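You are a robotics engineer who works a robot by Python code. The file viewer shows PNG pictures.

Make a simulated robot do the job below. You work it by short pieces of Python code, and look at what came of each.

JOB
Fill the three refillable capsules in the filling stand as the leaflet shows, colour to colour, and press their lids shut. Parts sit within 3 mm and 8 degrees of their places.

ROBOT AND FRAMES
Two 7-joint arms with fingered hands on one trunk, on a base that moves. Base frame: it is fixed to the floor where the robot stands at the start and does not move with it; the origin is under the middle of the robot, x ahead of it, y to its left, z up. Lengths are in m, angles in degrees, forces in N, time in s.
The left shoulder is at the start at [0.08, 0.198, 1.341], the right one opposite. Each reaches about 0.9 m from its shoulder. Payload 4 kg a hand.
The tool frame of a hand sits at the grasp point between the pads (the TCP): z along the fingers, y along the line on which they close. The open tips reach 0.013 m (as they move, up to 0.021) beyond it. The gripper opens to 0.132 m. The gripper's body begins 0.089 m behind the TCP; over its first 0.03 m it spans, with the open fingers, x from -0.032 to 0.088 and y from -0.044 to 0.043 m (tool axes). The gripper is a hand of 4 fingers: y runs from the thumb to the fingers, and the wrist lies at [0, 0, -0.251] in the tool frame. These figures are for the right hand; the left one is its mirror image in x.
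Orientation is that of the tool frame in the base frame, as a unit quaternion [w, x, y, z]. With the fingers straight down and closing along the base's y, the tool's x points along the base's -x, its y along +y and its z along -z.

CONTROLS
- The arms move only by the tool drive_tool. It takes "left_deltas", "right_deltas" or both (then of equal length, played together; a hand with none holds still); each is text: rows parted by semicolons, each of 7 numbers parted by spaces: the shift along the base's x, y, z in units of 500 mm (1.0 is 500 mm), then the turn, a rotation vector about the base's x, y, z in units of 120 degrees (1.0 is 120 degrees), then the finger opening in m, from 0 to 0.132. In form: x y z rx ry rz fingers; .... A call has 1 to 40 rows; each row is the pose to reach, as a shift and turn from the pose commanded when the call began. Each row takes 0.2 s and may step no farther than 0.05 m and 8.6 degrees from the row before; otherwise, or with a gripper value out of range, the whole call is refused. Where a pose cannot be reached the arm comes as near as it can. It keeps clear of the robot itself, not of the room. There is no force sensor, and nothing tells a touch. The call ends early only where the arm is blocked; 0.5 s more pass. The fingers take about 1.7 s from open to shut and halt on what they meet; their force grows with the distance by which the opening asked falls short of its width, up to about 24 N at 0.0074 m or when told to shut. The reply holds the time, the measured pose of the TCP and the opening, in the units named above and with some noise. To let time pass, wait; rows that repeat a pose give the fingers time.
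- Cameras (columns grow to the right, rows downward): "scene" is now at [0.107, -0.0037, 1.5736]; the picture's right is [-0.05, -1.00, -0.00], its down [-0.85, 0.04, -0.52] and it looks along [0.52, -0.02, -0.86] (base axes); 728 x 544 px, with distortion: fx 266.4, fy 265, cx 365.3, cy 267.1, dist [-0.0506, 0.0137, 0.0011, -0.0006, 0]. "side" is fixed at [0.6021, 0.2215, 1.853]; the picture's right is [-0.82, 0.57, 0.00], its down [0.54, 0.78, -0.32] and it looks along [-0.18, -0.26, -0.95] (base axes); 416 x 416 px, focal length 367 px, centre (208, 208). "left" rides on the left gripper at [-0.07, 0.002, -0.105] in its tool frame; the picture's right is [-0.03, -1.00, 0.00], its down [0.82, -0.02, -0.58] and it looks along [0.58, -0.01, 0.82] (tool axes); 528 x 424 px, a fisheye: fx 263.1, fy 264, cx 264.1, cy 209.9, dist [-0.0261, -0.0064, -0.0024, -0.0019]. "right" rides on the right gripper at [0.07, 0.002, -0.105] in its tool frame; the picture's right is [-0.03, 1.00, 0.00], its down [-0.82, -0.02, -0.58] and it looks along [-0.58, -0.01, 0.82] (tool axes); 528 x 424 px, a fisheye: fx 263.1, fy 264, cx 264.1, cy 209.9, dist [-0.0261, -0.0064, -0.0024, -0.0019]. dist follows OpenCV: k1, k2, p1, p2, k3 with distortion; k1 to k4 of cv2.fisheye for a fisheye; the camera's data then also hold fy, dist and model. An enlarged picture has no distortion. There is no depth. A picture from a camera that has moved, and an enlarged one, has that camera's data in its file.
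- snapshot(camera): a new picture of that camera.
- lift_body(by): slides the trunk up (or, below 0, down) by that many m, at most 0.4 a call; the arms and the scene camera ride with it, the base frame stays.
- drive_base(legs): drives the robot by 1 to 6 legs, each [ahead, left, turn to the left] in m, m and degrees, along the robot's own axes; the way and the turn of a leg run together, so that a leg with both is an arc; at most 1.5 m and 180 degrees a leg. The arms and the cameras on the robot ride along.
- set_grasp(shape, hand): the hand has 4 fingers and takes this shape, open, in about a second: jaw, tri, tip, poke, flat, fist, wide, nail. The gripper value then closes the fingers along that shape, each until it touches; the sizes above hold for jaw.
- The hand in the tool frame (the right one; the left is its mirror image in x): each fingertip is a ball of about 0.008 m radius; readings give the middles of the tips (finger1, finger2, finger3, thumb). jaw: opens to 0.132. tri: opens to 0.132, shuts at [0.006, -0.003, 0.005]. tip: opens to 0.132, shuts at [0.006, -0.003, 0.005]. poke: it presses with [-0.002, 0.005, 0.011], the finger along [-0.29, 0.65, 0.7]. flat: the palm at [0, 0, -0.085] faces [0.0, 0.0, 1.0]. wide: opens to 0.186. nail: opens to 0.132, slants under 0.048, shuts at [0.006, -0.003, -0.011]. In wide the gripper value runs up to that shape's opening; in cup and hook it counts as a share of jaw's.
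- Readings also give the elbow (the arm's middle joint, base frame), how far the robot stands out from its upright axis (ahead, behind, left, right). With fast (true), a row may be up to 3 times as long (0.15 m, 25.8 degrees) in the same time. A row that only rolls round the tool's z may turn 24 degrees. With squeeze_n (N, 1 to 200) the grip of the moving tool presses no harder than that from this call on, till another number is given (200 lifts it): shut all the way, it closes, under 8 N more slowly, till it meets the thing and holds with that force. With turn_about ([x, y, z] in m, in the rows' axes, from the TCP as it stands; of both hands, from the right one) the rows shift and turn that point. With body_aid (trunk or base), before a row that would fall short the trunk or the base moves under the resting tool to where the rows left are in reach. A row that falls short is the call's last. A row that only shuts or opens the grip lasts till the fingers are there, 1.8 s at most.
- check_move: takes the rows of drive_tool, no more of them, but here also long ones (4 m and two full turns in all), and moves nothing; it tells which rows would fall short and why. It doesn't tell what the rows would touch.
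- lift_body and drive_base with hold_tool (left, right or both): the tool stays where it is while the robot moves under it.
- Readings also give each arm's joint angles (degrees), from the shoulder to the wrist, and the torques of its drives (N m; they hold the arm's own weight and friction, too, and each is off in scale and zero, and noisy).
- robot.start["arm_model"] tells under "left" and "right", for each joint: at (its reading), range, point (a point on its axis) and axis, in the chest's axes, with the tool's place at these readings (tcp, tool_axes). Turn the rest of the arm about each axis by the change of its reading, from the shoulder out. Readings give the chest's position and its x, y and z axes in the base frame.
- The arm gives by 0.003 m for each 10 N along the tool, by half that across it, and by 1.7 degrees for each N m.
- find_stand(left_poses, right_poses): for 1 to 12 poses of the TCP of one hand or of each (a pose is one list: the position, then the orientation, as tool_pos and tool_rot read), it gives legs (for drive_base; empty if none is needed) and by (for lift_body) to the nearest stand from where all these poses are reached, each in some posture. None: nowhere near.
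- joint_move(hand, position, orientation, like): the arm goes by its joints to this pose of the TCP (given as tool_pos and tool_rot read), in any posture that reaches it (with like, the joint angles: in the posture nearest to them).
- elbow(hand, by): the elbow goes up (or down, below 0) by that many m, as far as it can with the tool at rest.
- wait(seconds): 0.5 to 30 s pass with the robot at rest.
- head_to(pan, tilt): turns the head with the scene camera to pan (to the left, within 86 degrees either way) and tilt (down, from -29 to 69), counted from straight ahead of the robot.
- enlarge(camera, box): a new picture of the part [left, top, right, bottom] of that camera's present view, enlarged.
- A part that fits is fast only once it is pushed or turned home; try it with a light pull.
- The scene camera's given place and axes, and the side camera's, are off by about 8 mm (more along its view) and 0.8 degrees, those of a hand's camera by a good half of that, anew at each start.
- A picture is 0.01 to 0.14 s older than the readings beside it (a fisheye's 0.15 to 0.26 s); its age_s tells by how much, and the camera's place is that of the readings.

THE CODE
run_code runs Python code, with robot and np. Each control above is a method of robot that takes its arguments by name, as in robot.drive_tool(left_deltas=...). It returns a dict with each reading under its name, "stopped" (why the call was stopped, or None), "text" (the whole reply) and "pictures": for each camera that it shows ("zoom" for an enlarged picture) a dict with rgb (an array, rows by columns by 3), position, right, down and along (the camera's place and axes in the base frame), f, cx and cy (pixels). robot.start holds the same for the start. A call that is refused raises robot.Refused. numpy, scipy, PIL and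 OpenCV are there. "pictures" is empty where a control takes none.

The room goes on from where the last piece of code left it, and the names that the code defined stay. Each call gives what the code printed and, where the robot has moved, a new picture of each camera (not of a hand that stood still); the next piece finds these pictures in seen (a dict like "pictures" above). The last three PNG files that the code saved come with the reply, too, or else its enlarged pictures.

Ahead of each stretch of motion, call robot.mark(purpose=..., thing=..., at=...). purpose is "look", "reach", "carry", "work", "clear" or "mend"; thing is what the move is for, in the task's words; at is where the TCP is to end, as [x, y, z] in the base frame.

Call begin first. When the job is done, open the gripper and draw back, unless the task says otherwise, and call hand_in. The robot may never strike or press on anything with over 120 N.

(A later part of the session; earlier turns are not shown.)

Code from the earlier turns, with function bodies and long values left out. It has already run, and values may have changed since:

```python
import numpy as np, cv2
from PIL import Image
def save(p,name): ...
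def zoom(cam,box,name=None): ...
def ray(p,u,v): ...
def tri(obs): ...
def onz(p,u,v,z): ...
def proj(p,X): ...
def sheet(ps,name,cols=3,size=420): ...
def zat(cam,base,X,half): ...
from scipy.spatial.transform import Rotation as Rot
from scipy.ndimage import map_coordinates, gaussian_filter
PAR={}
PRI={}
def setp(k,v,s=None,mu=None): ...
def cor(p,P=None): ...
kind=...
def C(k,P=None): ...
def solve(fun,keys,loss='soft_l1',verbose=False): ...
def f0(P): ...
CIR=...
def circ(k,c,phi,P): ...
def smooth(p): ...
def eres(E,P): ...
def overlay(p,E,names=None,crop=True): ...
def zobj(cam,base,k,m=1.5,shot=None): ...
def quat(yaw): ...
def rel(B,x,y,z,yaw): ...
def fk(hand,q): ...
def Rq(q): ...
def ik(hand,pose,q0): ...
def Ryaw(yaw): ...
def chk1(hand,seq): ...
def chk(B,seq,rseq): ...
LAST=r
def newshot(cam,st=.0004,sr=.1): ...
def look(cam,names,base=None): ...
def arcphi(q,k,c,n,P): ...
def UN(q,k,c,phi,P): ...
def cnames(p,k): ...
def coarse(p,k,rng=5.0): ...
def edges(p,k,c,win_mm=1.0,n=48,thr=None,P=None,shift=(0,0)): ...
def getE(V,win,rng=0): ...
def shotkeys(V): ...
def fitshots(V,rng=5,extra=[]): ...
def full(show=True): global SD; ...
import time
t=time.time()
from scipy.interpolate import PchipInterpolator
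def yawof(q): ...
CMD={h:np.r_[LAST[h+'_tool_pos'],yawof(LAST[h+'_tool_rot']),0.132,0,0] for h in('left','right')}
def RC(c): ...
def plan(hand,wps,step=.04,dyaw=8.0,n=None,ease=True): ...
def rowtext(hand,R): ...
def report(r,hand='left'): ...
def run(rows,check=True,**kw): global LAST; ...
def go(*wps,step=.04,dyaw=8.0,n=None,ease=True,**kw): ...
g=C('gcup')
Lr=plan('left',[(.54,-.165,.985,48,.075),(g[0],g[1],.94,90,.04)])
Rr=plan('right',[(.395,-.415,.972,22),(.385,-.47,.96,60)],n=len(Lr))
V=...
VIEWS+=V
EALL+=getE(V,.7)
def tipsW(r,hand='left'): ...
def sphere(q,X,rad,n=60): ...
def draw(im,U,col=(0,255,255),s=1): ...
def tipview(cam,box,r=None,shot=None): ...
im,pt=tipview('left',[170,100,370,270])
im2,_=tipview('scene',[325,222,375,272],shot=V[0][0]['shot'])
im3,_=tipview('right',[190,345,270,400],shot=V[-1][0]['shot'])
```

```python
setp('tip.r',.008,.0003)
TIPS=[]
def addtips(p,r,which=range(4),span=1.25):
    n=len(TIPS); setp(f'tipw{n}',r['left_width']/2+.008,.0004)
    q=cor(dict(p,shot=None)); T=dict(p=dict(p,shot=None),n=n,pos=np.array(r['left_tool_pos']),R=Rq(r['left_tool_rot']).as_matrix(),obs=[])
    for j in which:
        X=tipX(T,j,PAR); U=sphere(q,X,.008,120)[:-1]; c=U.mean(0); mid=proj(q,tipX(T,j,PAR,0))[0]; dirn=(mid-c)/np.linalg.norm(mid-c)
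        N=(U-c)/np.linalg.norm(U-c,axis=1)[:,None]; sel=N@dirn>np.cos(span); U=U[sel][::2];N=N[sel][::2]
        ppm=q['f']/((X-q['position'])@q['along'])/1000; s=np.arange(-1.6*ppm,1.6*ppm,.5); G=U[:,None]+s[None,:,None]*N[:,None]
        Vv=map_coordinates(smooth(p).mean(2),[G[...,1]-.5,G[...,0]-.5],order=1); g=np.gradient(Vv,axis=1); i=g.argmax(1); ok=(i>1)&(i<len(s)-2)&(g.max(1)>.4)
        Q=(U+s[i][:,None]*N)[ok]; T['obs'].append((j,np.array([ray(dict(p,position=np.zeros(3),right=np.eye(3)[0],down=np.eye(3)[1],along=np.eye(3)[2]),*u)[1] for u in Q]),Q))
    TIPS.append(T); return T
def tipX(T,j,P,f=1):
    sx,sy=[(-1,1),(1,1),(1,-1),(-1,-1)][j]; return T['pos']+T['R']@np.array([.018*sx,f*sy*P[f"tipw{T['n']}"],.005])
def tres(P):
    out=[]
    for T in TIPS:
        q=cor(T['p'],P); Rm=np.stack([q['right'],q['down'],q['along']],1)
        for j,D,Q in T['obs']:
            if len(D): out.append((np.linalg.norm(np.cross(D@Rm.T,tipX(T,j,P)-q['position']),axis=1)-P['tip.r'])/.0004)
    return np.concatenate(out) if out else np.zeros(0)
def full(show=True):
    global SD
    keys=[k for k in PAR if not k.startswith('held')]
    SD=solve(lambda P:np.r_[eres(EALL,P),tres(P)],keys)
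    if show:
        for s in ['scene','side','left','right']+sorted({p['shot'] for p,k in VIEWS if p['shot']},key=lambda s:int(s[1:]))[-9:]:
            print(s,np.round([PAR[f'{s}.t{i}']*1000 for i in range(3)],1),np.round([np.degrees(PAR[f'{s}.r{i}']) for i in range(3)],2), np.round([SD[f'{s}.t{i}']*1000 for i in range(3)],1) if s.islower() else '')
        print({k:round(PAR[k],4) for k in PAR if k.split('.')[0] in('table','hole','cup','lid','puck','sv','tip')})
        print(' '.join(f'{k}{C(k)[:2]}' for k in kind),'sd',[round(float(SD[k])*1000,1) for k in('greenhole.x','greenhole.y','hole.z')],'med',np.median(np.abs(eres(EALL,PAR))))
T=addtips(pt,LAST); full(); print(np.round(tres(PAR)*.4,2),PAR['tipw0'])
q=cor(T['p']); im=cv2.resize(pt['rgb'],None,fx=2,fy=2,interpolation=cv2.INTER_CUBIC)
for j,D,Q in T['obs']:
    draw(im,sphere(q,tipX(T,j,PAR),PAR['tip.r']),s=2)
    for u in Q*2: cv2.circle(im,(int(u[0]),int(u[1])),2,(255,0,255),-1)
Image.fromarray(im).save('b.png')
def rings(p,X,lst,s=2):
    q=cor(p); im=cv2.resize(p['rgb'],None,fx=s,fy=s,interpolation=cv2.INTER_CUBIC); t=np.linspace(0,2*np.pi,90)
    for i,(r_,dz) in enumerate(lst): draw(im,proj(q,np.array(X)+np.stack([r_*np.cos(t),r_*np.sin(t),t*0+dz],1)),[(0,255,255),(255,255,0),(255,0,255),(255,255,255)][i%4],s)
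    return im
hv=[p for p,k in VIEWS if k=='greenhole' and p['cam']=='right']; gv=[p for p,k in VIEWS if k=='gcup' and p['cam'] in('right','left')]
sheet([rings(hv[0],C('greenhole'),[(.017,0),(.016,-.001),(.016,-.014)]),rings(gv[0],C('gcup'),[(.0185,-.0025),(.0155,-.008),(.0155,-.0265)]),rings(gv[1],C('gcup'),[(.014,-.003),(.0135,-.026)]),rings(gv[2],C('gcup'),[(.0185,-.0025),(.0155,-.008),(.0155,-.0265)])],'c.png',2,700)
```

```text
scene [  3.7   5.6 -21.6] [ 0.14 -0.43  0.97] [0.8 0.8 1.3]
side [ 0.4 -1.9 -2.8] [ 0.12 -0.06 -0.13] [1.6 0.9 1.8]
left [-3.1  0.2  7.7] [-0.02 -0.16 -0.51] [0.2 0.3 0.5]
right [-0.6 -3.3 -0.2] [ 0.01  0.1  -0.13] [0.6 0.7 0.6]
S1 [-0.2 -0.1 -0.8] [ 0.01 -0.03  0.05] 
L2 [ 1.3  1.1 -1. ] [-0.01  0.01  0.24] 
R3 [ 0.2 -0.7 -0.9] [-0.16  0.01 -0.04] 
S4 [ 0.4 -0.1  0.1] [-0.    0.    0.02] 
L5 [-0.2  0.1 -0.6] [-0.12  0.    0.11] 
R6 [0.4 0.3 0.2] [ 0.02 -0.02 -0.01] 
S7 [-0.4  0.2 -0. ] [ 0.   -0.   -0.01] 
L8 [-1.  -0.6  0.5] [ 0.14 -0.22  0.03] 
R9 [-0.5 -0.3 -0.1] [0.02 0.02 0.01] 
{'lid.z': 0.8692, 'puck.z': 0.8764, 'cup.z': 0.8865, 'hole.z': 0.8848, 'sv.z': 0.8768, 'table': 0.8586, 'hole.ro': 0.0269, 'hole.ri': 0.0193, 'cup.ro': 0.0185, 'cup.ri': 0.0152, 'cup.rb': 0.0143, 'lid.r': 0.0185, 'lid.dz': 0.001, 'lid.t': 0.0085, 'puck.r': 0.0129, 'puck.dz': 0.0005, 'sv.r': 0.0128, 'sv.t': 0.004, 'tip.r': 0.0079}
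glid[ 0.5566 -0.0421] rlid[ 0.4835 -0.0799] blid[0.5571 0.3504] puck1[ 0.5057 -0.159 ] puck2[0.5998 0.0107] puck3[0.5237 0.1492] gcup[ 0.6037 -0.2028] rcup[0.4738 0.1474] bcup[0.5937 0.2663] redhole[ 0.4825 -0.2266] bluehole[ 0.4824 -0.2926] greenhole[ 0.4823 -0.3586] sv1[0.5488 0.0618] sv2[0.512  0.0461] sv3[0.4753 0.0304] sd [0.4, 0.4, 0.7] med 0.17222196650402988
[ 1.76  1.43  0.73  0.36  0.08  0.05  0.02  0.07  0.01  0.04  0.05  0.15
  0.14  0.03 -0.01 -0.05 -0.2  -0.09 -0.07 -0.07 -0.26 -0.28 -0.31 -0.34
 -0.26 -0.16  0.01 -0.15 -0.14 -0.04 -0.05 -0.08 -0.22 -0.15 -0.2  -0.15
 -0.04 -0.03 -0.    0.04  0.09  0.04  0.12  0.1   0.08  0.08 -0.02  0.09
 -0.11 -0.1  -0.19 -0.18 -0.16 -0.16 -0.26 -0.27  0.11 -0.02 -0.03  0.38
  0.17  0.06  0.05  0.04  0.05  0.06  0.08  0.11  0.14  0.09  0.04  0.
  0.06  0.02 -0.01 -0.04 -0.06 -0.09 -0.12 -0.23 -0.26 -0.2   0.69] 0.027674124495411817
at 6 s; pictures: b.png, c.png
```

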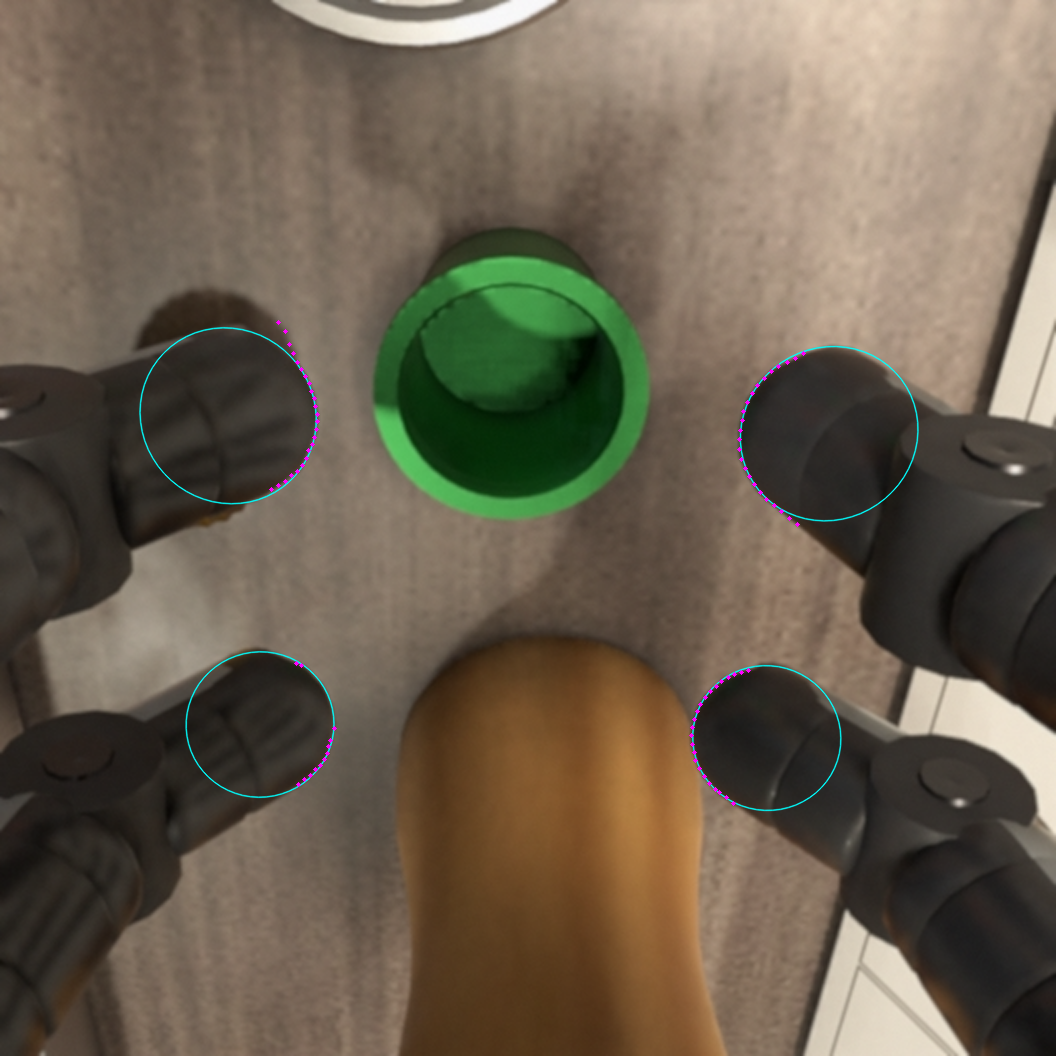

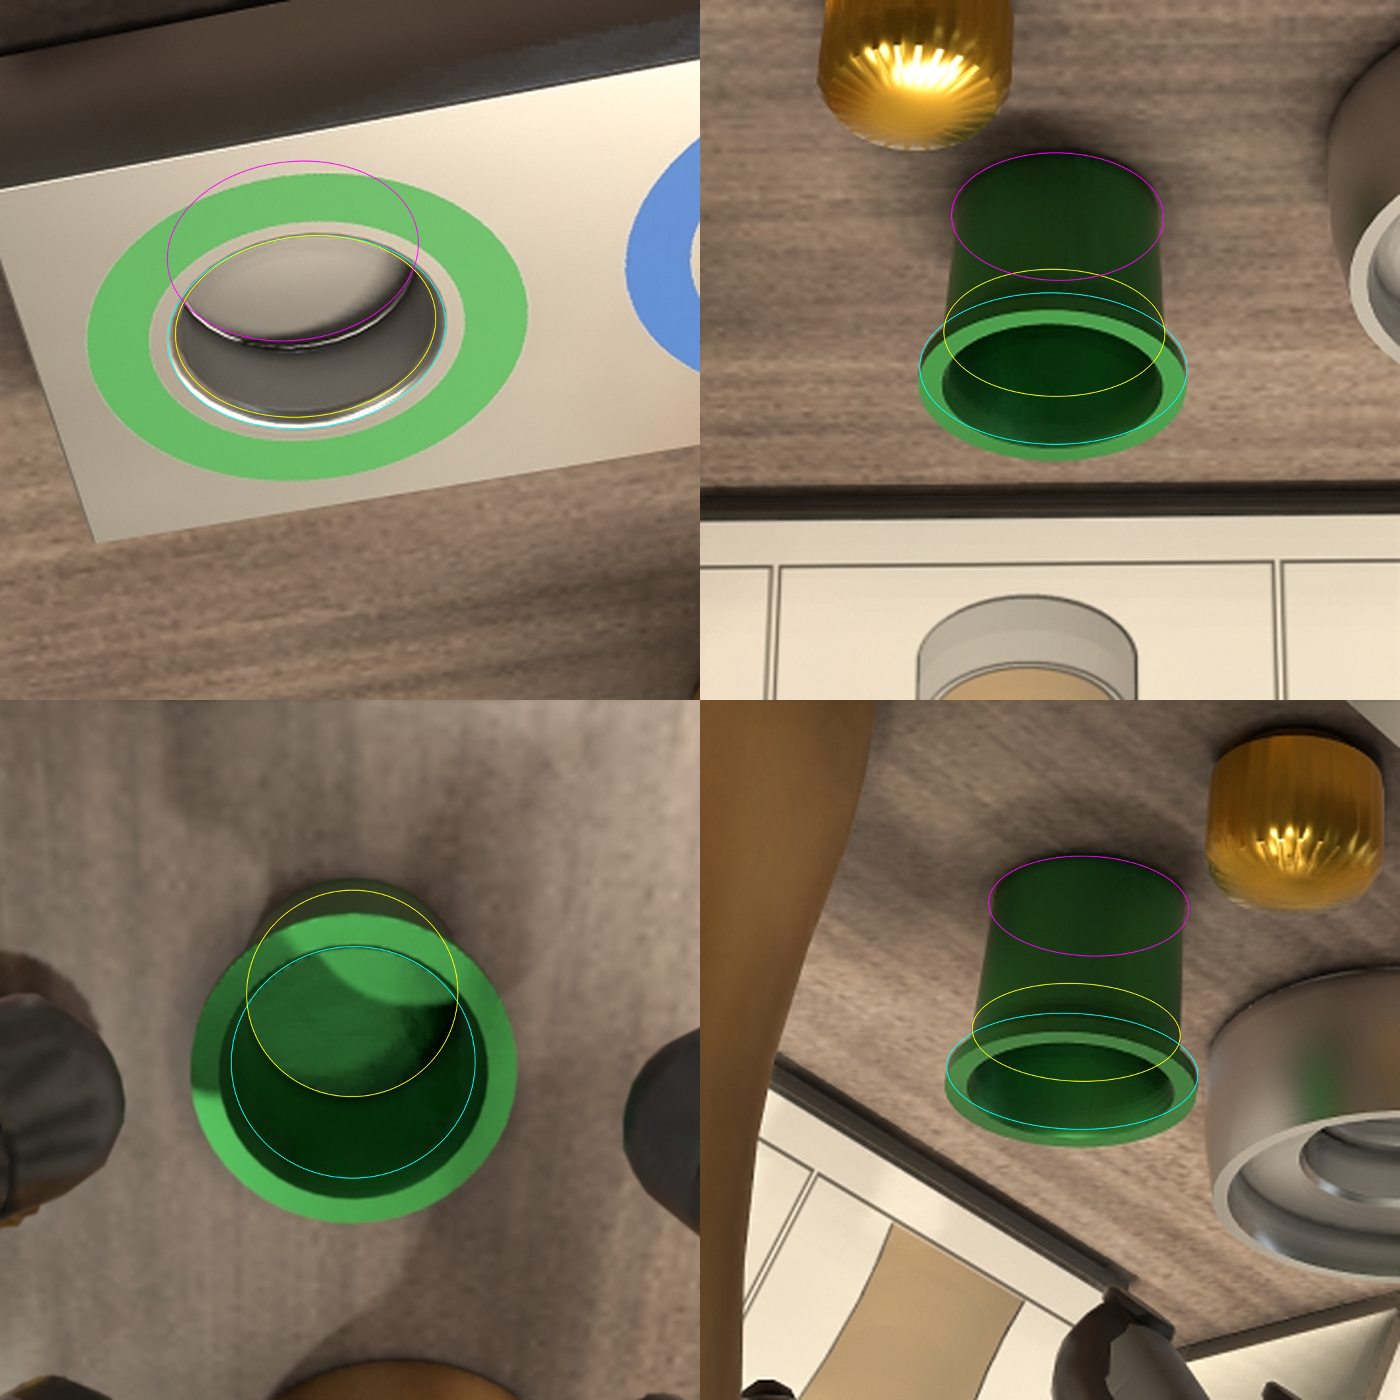

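```python
def actual(p,r=None):
    r=r or LAST; a=cor(p); b=cor(dict(p,shot=None)); Ra=np.stack([a['right'],a['down'],a['along']],1); Rb=np.stack([b['right'],b['down'],b['along']],1)
    M=Ra@Rb.T; return a['position']+M@(np.array(r['left_tool_pos'])-b['position']), M@Rq(r['left_tool_rot']).as_matrix()
pl=[p for p,k in V if p['cam']=='left'][0]; X,Rm=actual(pl); print('actual',X,'cmd',CMD['left'][:3],Rm[:,2])
OFF=X-CMD['left'][:3]; print(OFF)
g=C('gcup'); tgt=g+[0,0,.003]-OFF
robot.mark(purpose='reach',thing='green capsule',at=tgt.tolist())
r=go((tgt[0],tgt[1],tgt[2]+.025,90,.032),(tgt[0],tgt[1],tgt[2],90,.032),step=.02)
im,pt=tipview('left',[180,130,360,290]); Image.fromarray(im).save('a.png')
im3,_=tipview('right',[205,325,275,385]); Image.fromarray(im3[::-1,::-1]).save('b.png')
```

```text
actual [ 0.6045 -0.203   0.9408] cmd [ 0.6054 -0.2045  0.94  ] [-0.0016  0.0038 -1.    ]
[-0.0009  0.0015  0.0008]
t 7.3 stopped None left cmd [ 0.6046 -0.2044  0.8887 90.      0.032 ] meas [0.6052, -0.2024, 0.8896] err mm [0.6 2.  0.9] deg [ 0.16 -0.    0.32] w 0.0322
  tips [[-0.0185, 0.0239, 0.0045], [0.0175, 0.023, 0.0051], [0.0177, -0.024, 0.0053], [-0.0181, -0.024, 0.005]] q [-18.6, 17.7, 38.9, 47.3, 132.5, 130.6, -15.6] tau [-0.84, 17.76, 13.17, 8.36, 0.16, -0.25, 0.01] chest [0.0444, -0.1076, 1.3269]
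at 7 s; pictures: scene, left, side, a.png, b.png
```

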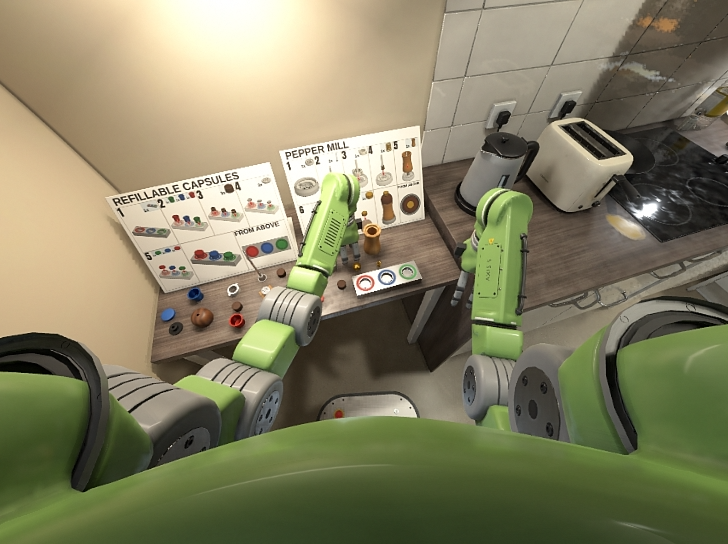

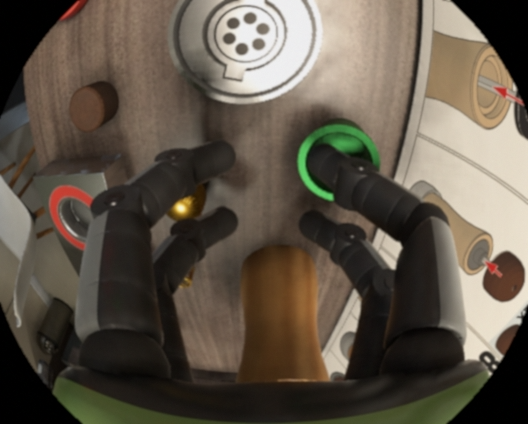

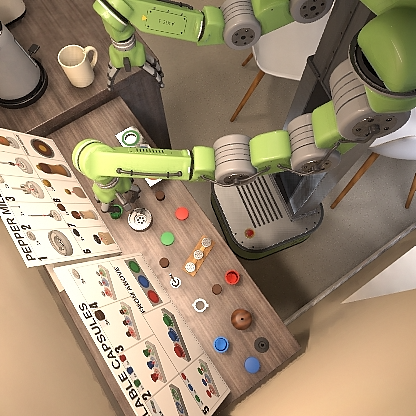

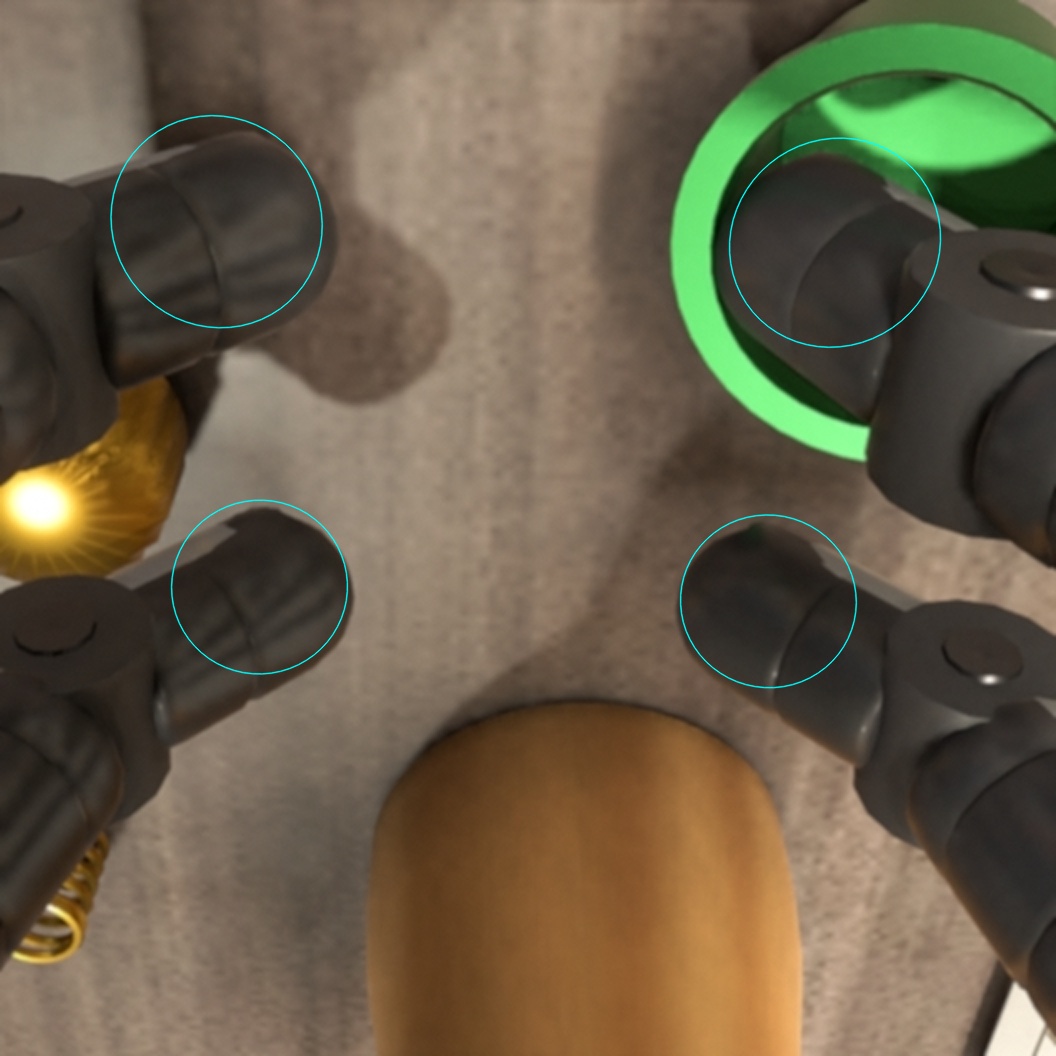

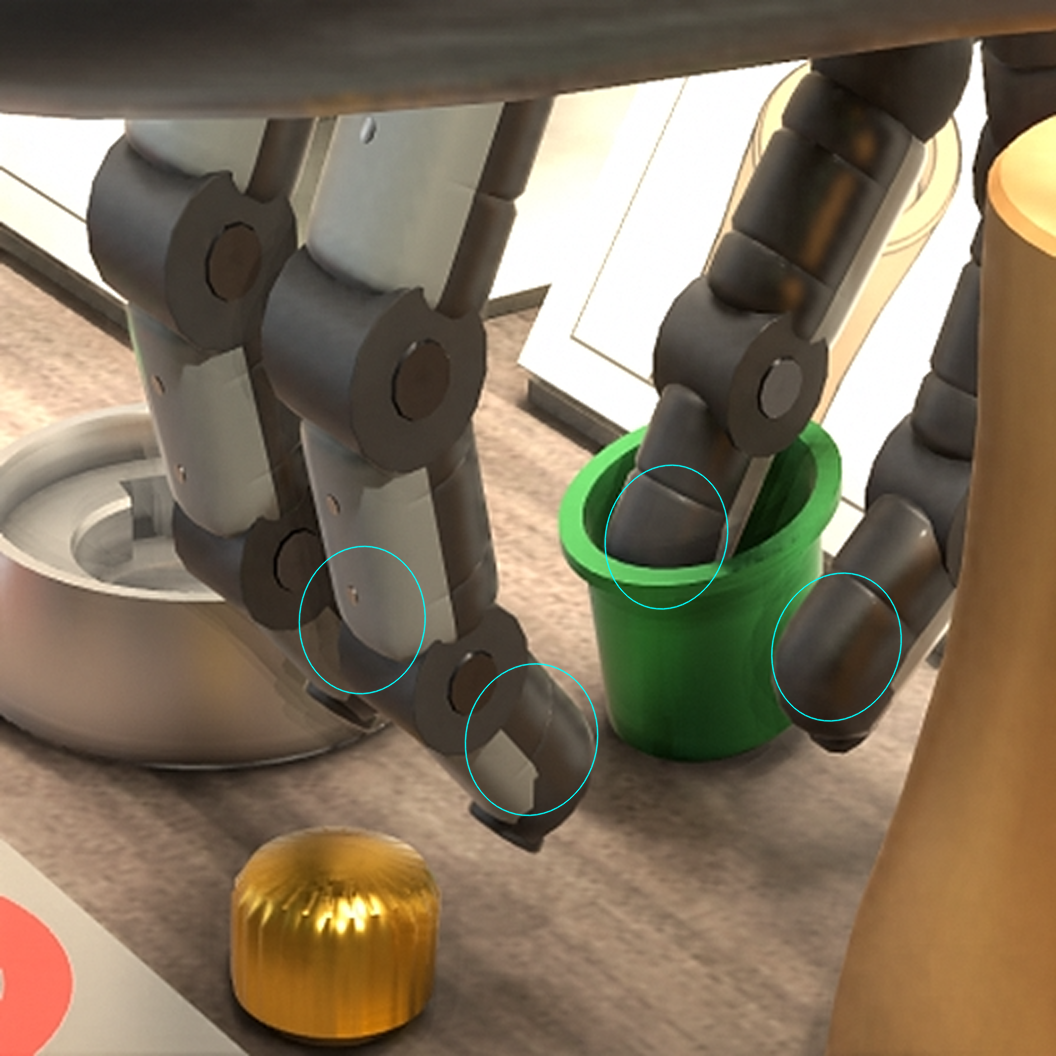

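```python
def retire(k):
    # the part has moved: keep its old sightings under another name
    global VIEWS
    n=k+'_%d'%sum(j.startswith(k+'_') for j in kind); kind[n]=kind[k]
    for a in 'xyz':
        if f'{k}.{a}' in PAR: PAR[f'{n}.{a}']=PAR[f'{k}.{a}']
    VIEWS=[(p,n if j==k else j) for p,j in VIEWS]
    for e in EALL:
        if e['k']==k: e['k']=n
retire('gcup')
bl=dict(seen['left'],cam='left'); X=onz(cor(bl),339,163,PAR['cup.z']); PAR['gcup.x'],PAR['gcup.y']=X[:2]; print(X)
V=look('left',['gcup','puck1'])+look('right',['gcup','redhole','greenhole'])
for p,k in V:
    if p['cam']=='right': p['shot']='R9'
E=getE(V,1,5); solve(lambda P:eres(E,P),['gcup.x','gcup.y']+shotkeys(V[:2])); E=getE(V,.7); solve(lambda P:eres(E,P),['gcup.x','gcup.y']+shotkeys(V[:2]))
print(C('gcup'),actual(V[0][0])[0],tipsW(LAST))
sheet([overlay(p,E) for p,k in V[:3]],'a.png',3,450)
p=zoom('right',[225,325,260,350]); p['cam']='right'; p['shot']='R9'; Image.fromarray(cv2.resize(p['rgb'],None,fx=2,fy=2,interpolation=cv2.INTER_CUBIC)[::-1,::-1]).save('b.png')
p=zoom('scene',[330,228,380,275]); save(p,'c.png')
print('nut',onz(cor(bl),185,204,.875))
```

```text
[ 0.6348 -0.1845  0.8865]
[ 0.6378 -0.1849  0.8865] [ 0.6075 -0.2012  0.8933] [[ 0.5812 -0.184   0.8852]
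 [ 0.5823 -0.22    0.8845]
 [ 0.6293 -0.2199  0.8843]
 [ 0.6291 -0.1842  0.8847]]
nut [ 0.5606 -0.2166  0.875 ]
at 7 s; pictures: a.png, b.png, c.png
```

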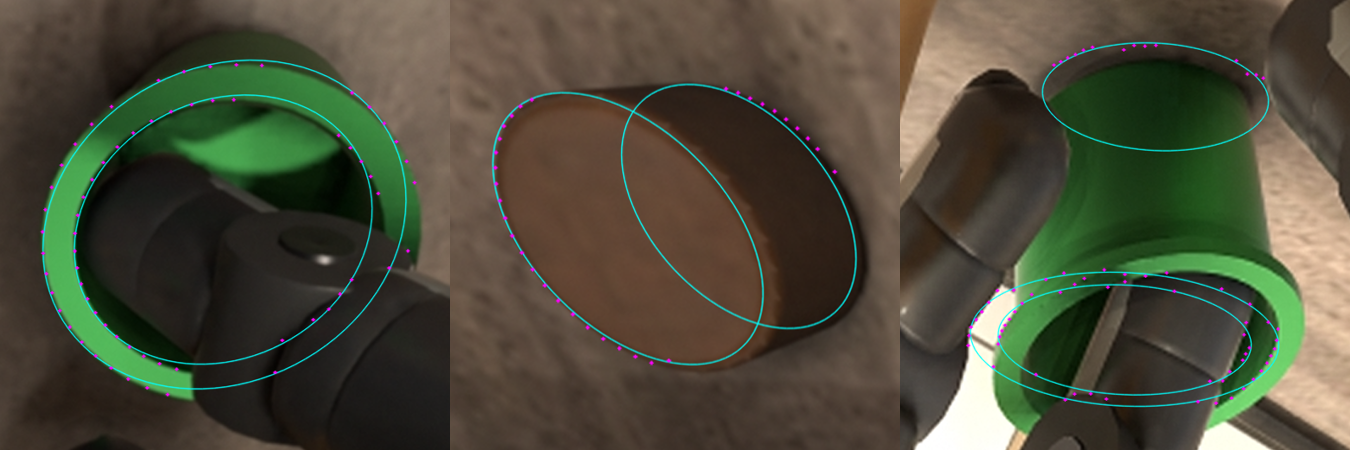

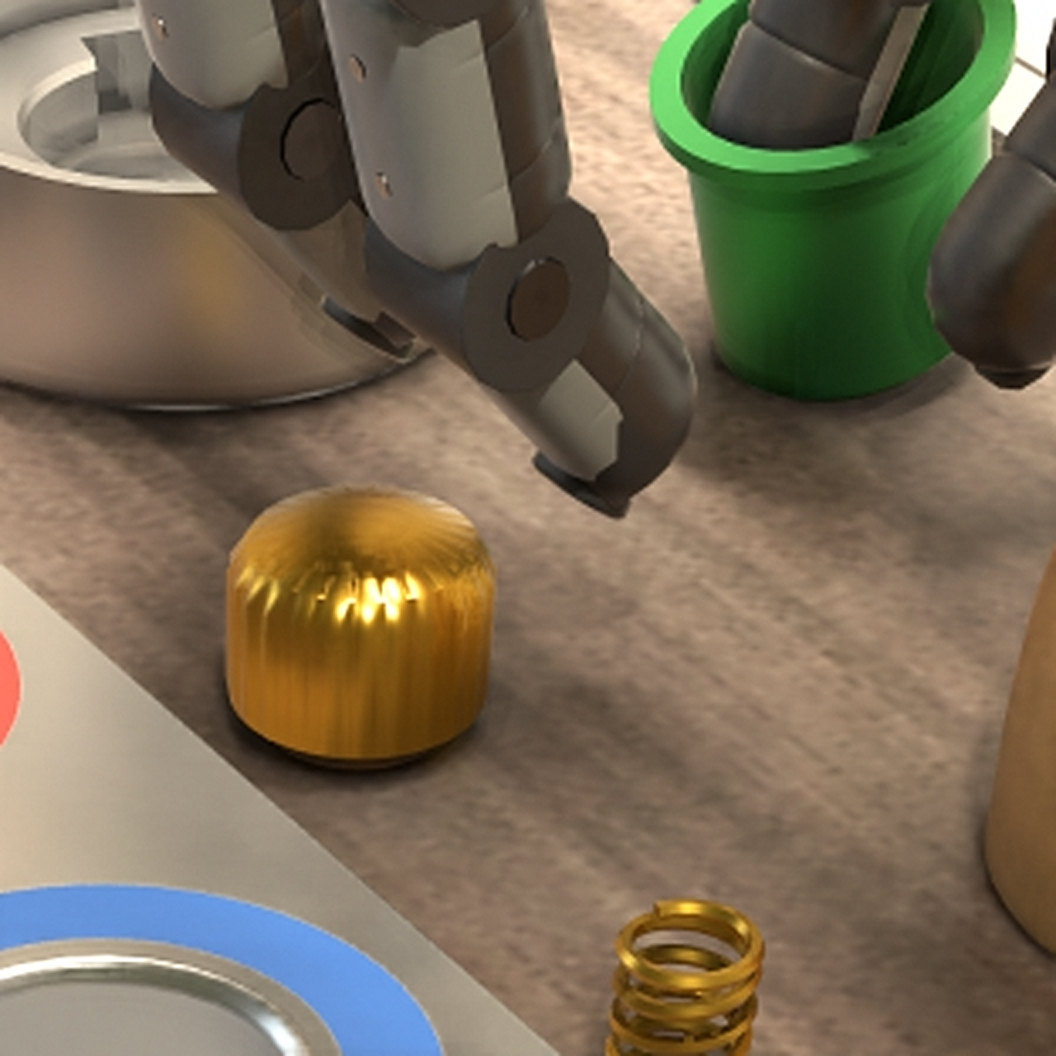

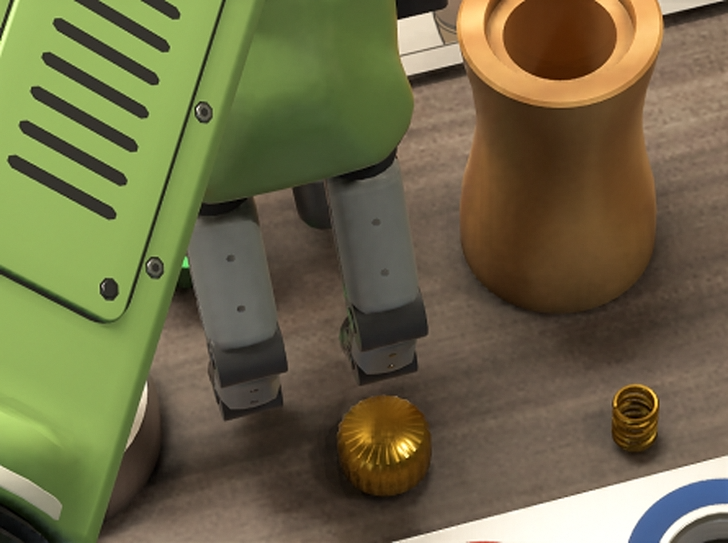

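```python
for k in shotkeys(V[:2]): PAR[k]=0.
c=CMD['left'].copy()
R1=np.array([c+[0,0,dz,0,w-c[4],0,0] for dz,w in((.001,.038),(.004,.044),(.008,.044),(.013,.044),(.019,.044),(.026,.044))])
CMD['left']=R1[-1].copy(); R2=plan('left',[(c[0]+.008,c[1]+.005,.923),(.638,-.1865,.92)],step=.012); CMD['left']=c
robot.mark(purpose='mend',thing='green capsule',at=[.638,-.1865,.92])
r=run({'left':np.vstack([R1,R2])})
```

```text
t 10.1 stopped None left cmd [ 0.638  -0.1865  0.92   90.      0.044 ] meas [0.637, -0.1845, 0.9213] err mm [-1.   2.   1.3] deg [ 0.16 -0.    0.32] w 0.0431
  tips [[-0.0176, 0.0308, 0.0051], [0.0177, 0.0307, 0.0055], [0.0178, -0.0302, 0.0054], [-0.0172, -0.0294, 0.0047]] q [-15.1, 22.8, 39.7, 42.9, 130.7, 133.4, -20.9] tau [-0.78, 19.85, 13.4, 8.4, 0.0, -0.28, 0.0] chest [0.0442, -0.1075, 1.3269]
at 10 s; pictures: scene, left, side
```

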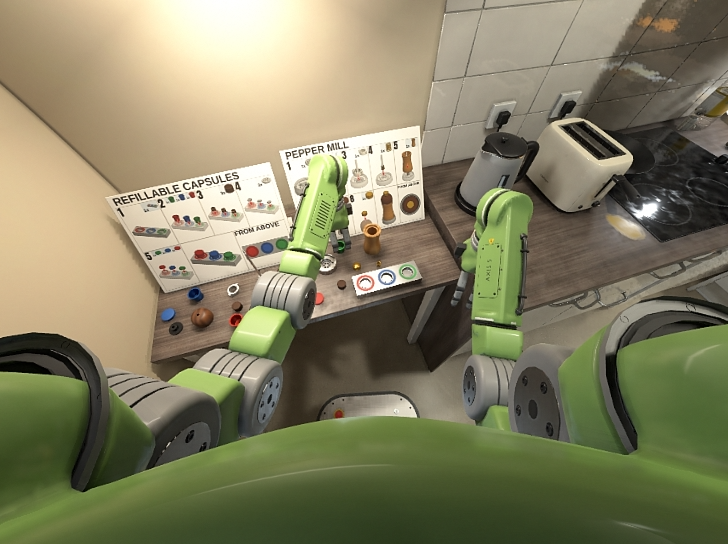

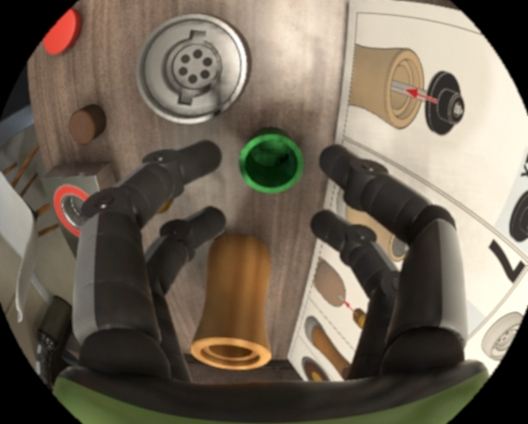

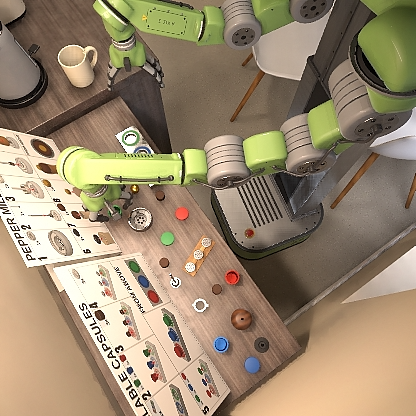

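```python
V=look('left',['gcup','puck1','rlid'])+look('right',['gcup','redhole','greenhole'])
for p,k in V:
    if p['cam']=='right': p['shot']='R9'
def fitlocal(V,keys,rng=5):
    for win,g in ((1,rng),(1,0),(.7,0)):
        E=getE(V,win,g); solve(lambda P:eres(E,P),keys)
    return E
E=fitlocal(V,['gcup.x','gcup.y']+shotkeys(V[:2])); VIEWS+=V; EALL+=E
im,pt=tipview('left',[170,110,370,280]); addtips(pt,LAST); full()
X,Rm=actual(V[0][0]); print('cup',C('gcup'),'actual',X,'cmd',CMD['left'][:3],Rm[:,2])
sheet([overlay(p,EALL) for p,k in V[:4]],'a.png',4,350)
im3,_=tipview('right',[205,335,275,385],shot='R9'); Image.fromarray(im3[::-1,::-1]).save('b.png')
```

```text
scene [  3.8   5.7 -23.2] [ 0.13 -0.45  0.93] [0.8 0.8 1.2]
side [ 1.2 -1.1 -5.1] [ 0.14 -0.08 -0.18] [1.6 0.9 1.6]
left [-2.9  0.8  7.7] [ 0.07 -0.2  -0.45] [0.2 0.2 0.4]
right [-1.1 -4.  -0.4] [ 0.01  0.1  -0.17] [0.6 0.7 0.6]
L2 [ 0.1  0.7 -0.5] [-0.04  0.07  0.13] 
R3 [ 0.2 -0.8 -0.7] [-0.2   0.1  -0.05] 
S4 [ 0.4 -0.2  0.1] [0.   0.   0.02] 
L5 [-0.6 -0.6 -0.2] [-0.15  0.04 -0.02] 
R6 [0.3 0.7 0.1] [ 0.04 -0.04 -0.  ] 
S7 [-0.3  0.2 -0. ] [ 0.   -0.   -0.01] 
L8 [-0.9 -1.6  0.7] [ 0.13 -0.08 -0.07] 
R9 [-0.4 -0.5 -0. ] [0.01 0.02 0.  ] 
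L12 [-0.4  1.5 -0.6] [ 0.03 -0.27  0.24] 
{'lid.z': 0.8683, 'puck.z': 0.8755, 'cup.z': 0.8857, 'hole.z': 0.8838, 'sv.z': 0.8759, 'table': 0.8577, 'hole.ro': 0.027, 'hole.ri': 0.0194, 'cup.ro': 0.0185, 'cup.ri': 0.0152, 'cup.rb': 0.0144, 'lid.r': 0.0186, 'lid.dz': 0.001, 'lid.t': 0.0085, 'puck.r': 0.0129, 'puck.dz': 0.0005, 'sv.r': 0.0128, 'sv.t': 0.004, 'tip.r': 0.008}
glid[ 0.5568 -0.0414] rlid[ 0.4836 -0.0794] blid[0.557  0.3522] puck1[ 0.5058 -0.1588] puck2[0.6001 0.0115] puck3[0.5236 0.1504] gcup[ 0.6372 -0.1854] rcup[0.4736 0.1486] bcup[0.5937 0.2679] redhole[ 0.4827 -0.2267] bluehole[ 0.4826 -0.2928] greenhole[ 0.4825 -0.3591] sv1[0.5489 0.0627] sv2[0.5121 0.0469] sv3[0.4752 0.0311] gcup_0[ 0.6041 -0.2026] sd [0.4, 0.5, 0.6] med 0.2034667446609606
cup [ 0.6372 -0.1854  0.8857] actual [ 0.6361 -0.1854  0.9227] cmd [ 0.638  -0.1865  0.92  ] [-0.0014  0.0032 -1.    ]
at 10 s; pictures: a.png, b.png
```

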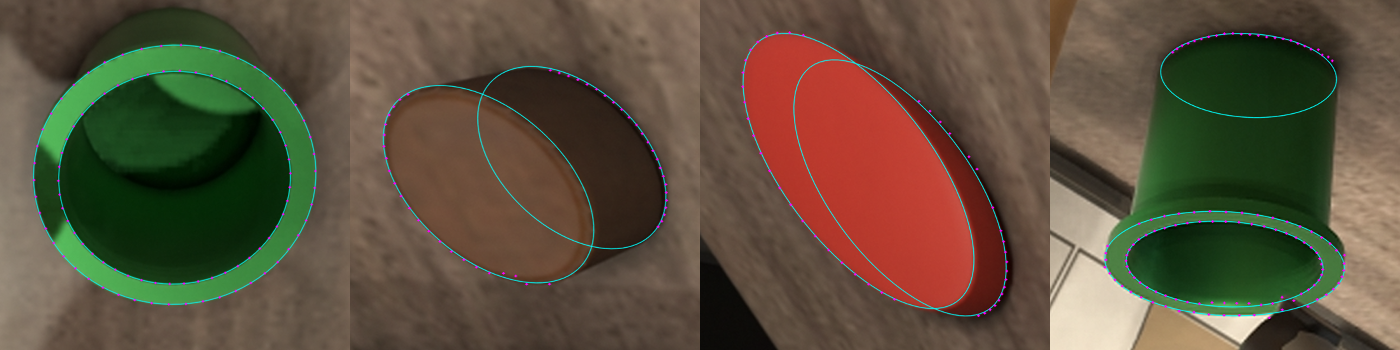

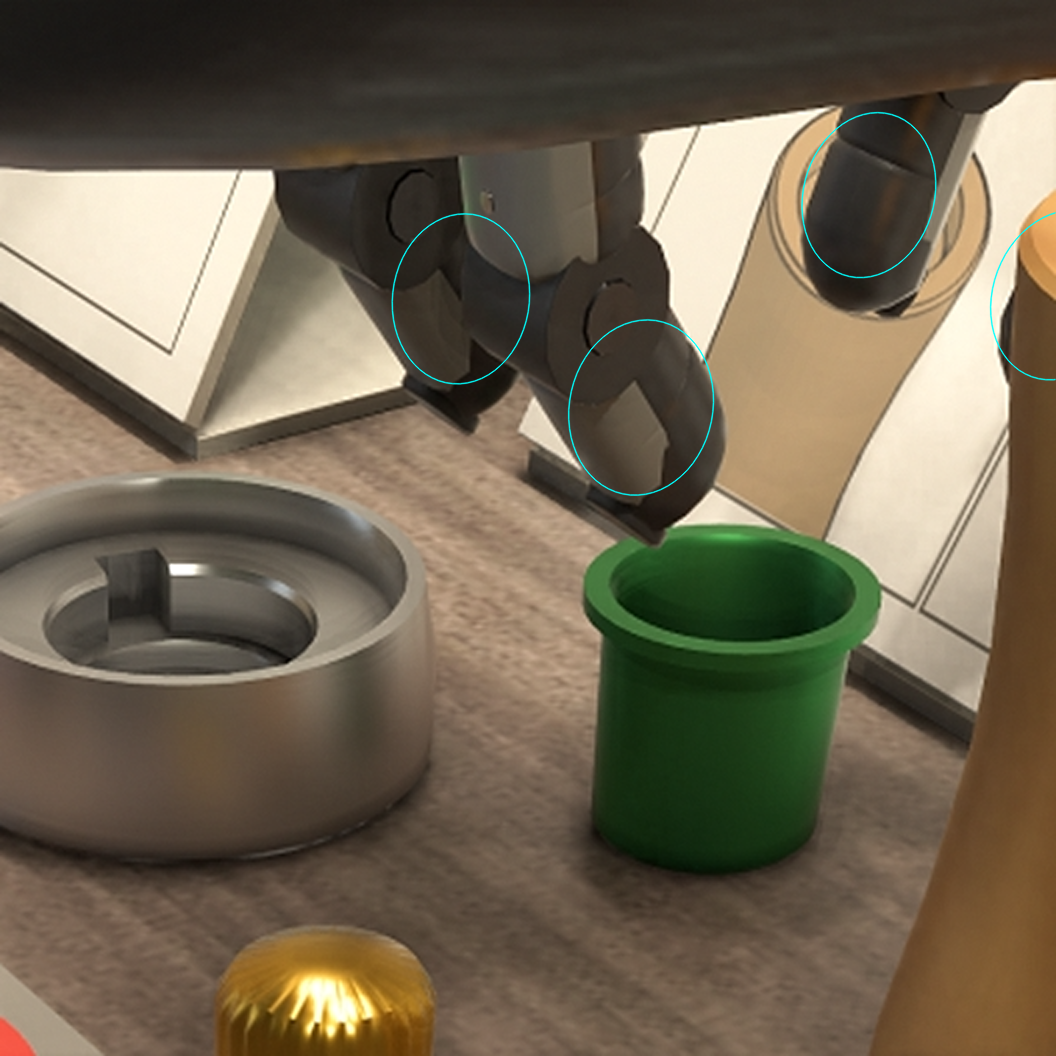

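```python
r=robot.wait(seconds=0.5); LAST=r; report(r)
V2=look('left',['gcup','puck1','rlid'])
print(V2[0][0]['position'],V[0][0]['position'],V2[0][0]['along'],V[0][0]['along'])
E2=fitlocal(V2,shotkeys(V2)); 
for W_ in (V,V2):
    q=cor(W_[0][0]); print(q['position'],q['along'],[np.round(e['Q'].mean(0)-[e['p']['cx'],e['p']['cy']],1) for e in getE(W_[:1],.7)],W_[0][0]['f'])
print(actual(V2[0][0])[0])
im3,_=tipview('right',[205,335,275,385],shot='R9'); Image.fromarray(im3[::-1,::-1]).save('b.png')
```

```text
t 10.6 stopped None left cmd [ 0.638  -0.1865  0.92   90.      0.044 ] meas [0.6383, -0.1851, 0.9212] err mm [0.3 1.4 1.2] deg [ 0.08 -0.08  0.32] w 0.0431
  tips [[-0.0176, 0.0308, 0.0051], [0.0177, 0.0307, 0.0055], [0.0178, -0.0302, 0.0054], [-0.0172, -0.0294, 0.0047]] q [-15.0, 22.9, 39.7, 42.9, 130.7, 133.3, -20.9] tau [-1.19, 19.06, 13.78, 8.53, 0.05, -0.11, 0.0] chest [0.0443, -0.1075, 1.3269]
[ 0.6364 -0.1143  1.0262] [ 0.6352 -0.1146  1.0262] [ 0.0176 -0.576  -0.8172] [ 0.0182 -0.5764 -0.817 ]
[ 0.6321 -0.1207  1.0218] [ 0.0099 -0.5753 -0.8179] [array([  27.4, -166.8]), array([  27.3, -165.6])] 954.5
[ 0.6326 -0.1201  1.0218] [ 0.0114 -0.5754 -0.8178] [array([  23. , -163.6]), array([  22.8, -162.4])] 956.4
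[ 0.6369 -0.1857  0.9226]
at 11 s; pictures: scene, side, b.png
```

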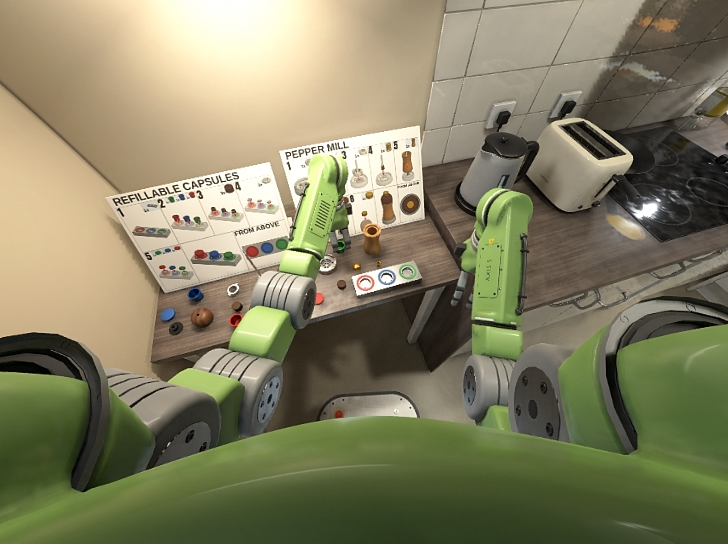

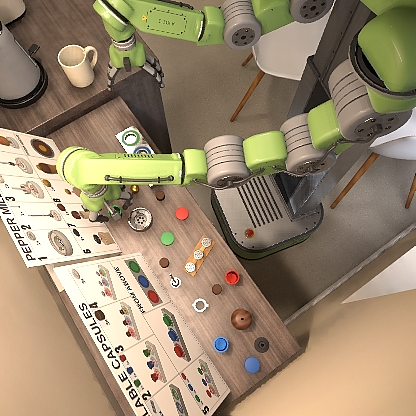

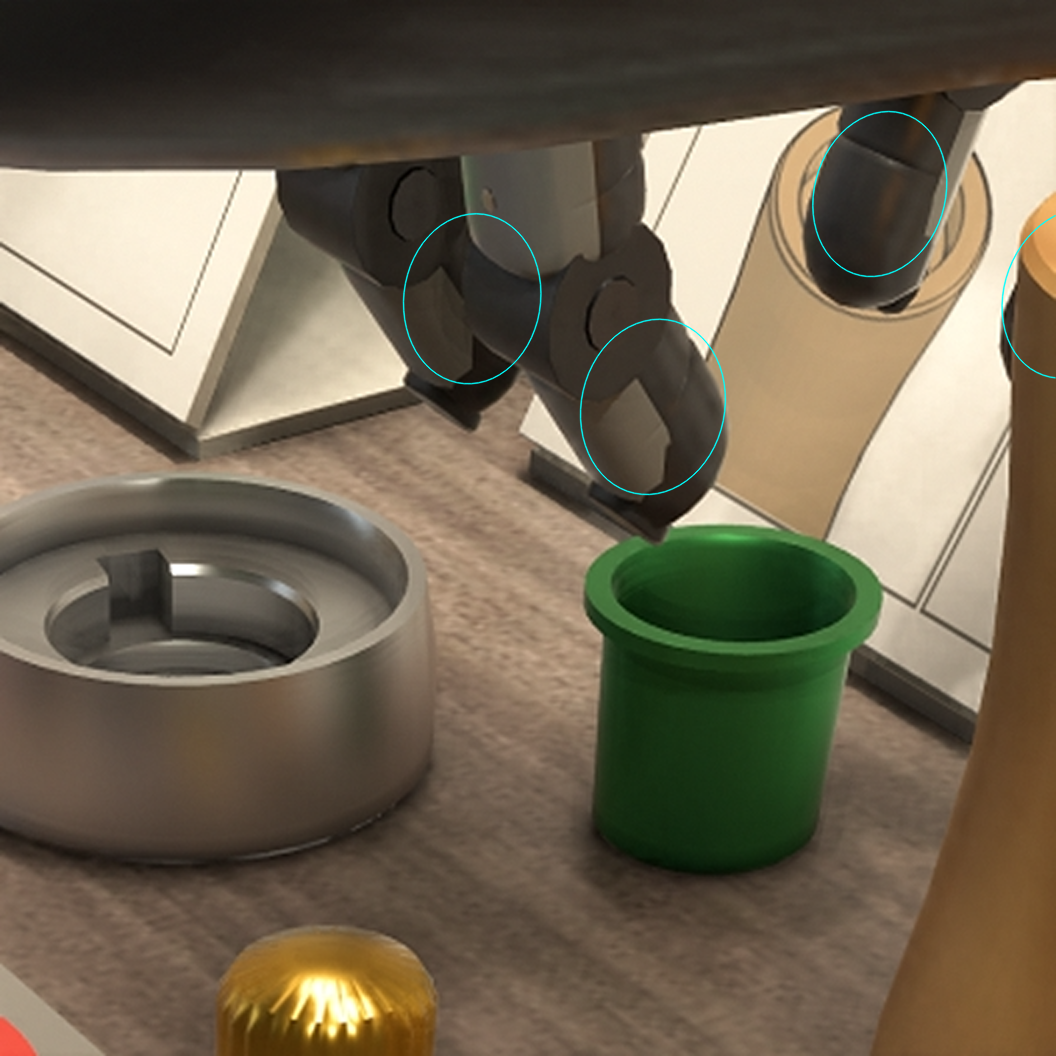

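```python
TIPS.clear()
for k in [k for k in PAR if k.startswith('tipw')]: del PAR[k]; PRI.pop(k,None)
# replace the unsettled left shot by the settled one
bad={id(p) for p,k in V if p['cam']=='left'}; VIEWS=[(p,k) for p,k in VIEWS if id(p) not in bad]+V2; EALL=[e for e in EALL if id(e['p']) not in bad]+E2
full()
X,Rm=actual(V2[0][0]); print(X)
def tipsA(X,Rm,w): return np.array([X+Rm@[.018*sx,sy*(w/2+.008),.005] for sx,sy in[(-1,1),(1,1),(1,-1),(-1,-1)]])
def tipshow(p,T,flip=True,rad=.008):
    q=cor(p); im=cv2.resize(p['rgb'],None,fx=2,fy=2,interpolation=cv2.INTER_CUBIC)
    for x in T: draw(im,sphere(q,x,rad),s=2)
    return im[::-1,::-1].copy() if flip else im
pr=zoom('right',[205,335,275,385]); pr['cam']='right'; pr['shot']='R9'
Image.fromarray(tipshow(pr,tipsA(X,Rm,.044))).save('b.png')
pl=zoom('left',[170,110,370,280]); pl['cam']='left'; pl['shot']=V2[0][0]['shot']
Image.fromarray(tipshow(pl,tipsA(X,Rm,.044),False)).save('a.png')
```

```text
scene [  2.    5.1 -24.6] [ 0.12 -0.35  1.09] [0.8 1.4 2.2]
side [ 0.7 -0.6 -6.6] [ 0.14 -0.04 -0.01] [1.6 1.2 2.5]
left [-4.1  1.1  6.1] [ 0.06 -0.3  -0.22] [0.4 1.3 1.9]
right [ 0.3 -3.3 -1.7] [ 0.02  0.01 -0.03] [0.6 1.4 1.9]
L2 [ 0.6  0.7 -0.5] [-0.03  0.07  0.06] 
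R3 [ 0.2 -0.7 -0.6] [-0.2   0.09 -0.04] 
S4 [ 0.4 -0.1  0.1] [-0.    0.01  0.02] 
L5 [-0.1 -0.2  0.1] [-0.21  0.05 -0.08] 
R6 [ 0.1  0.2 -0.3] [ 0.06 -0.04 -0.  ] 
S7 [-0.3  0.2 -0. ] [-0.    0.   -0.01] 
L8 [-0.  -1.1  0.9] [ 0.16  0.   -0.11] 
R9 [-0.1 -0.1  0.3] [-0.01  0.02  0.01] 
L14 [-0.1  1.8 -0.6] [ 0.03 -0.1   0.2 ] 
{'lid.z': 0.8698, 'puck.z': 0.877, 'cup.z': 0.8872, 'hole.z': 0.8853, 'sv.z': 0.8774, 'table': 0.8592, 'hole.ro': 0.027, 'hole.ri': 0.0194, 'cup.ro': 0.0185, 'cup.ri': 0.0152, 'cup.rb': 0.0144, 'lid.r': 0.0186, 'lid.dz': 0.001, 'lid.t': 0.0085, 'puck.r': 0.0129, 'puck.dz': 0.0005, 'sv.r': 0.0128, 'sv.t': 0.004, 'tip.r': 0.008}
glid[ 0.5571 -0.041 ] rlid[ 0.4838 -0.0788] blid[0.5585 0.3526] puck1[ 0.5058 -0.1582] puck2[0.6006 0.0118] puck3[0.5245 0.1509] gcup[ 0.637  -0.1852] rcup[0.4746 0.1492] bcup[0.595  0.2681] redhole[ 0.4824 -0.226 ] bluehole[ 0.4821 -0.2921] greenhole[ 0.4819 -0.3584] sv1[0.5495 0.0631] sv2[0.5127 0.0474] sv3[0.4757 0.0318] gcup_0[ 0.6039 -0.2024] sd [0.4, 0.4, 2.3] med 0.20210946695933685
[ 0.6381 -0.1862  0.9228]
at 11 s; pictures: b.png, a.png
```

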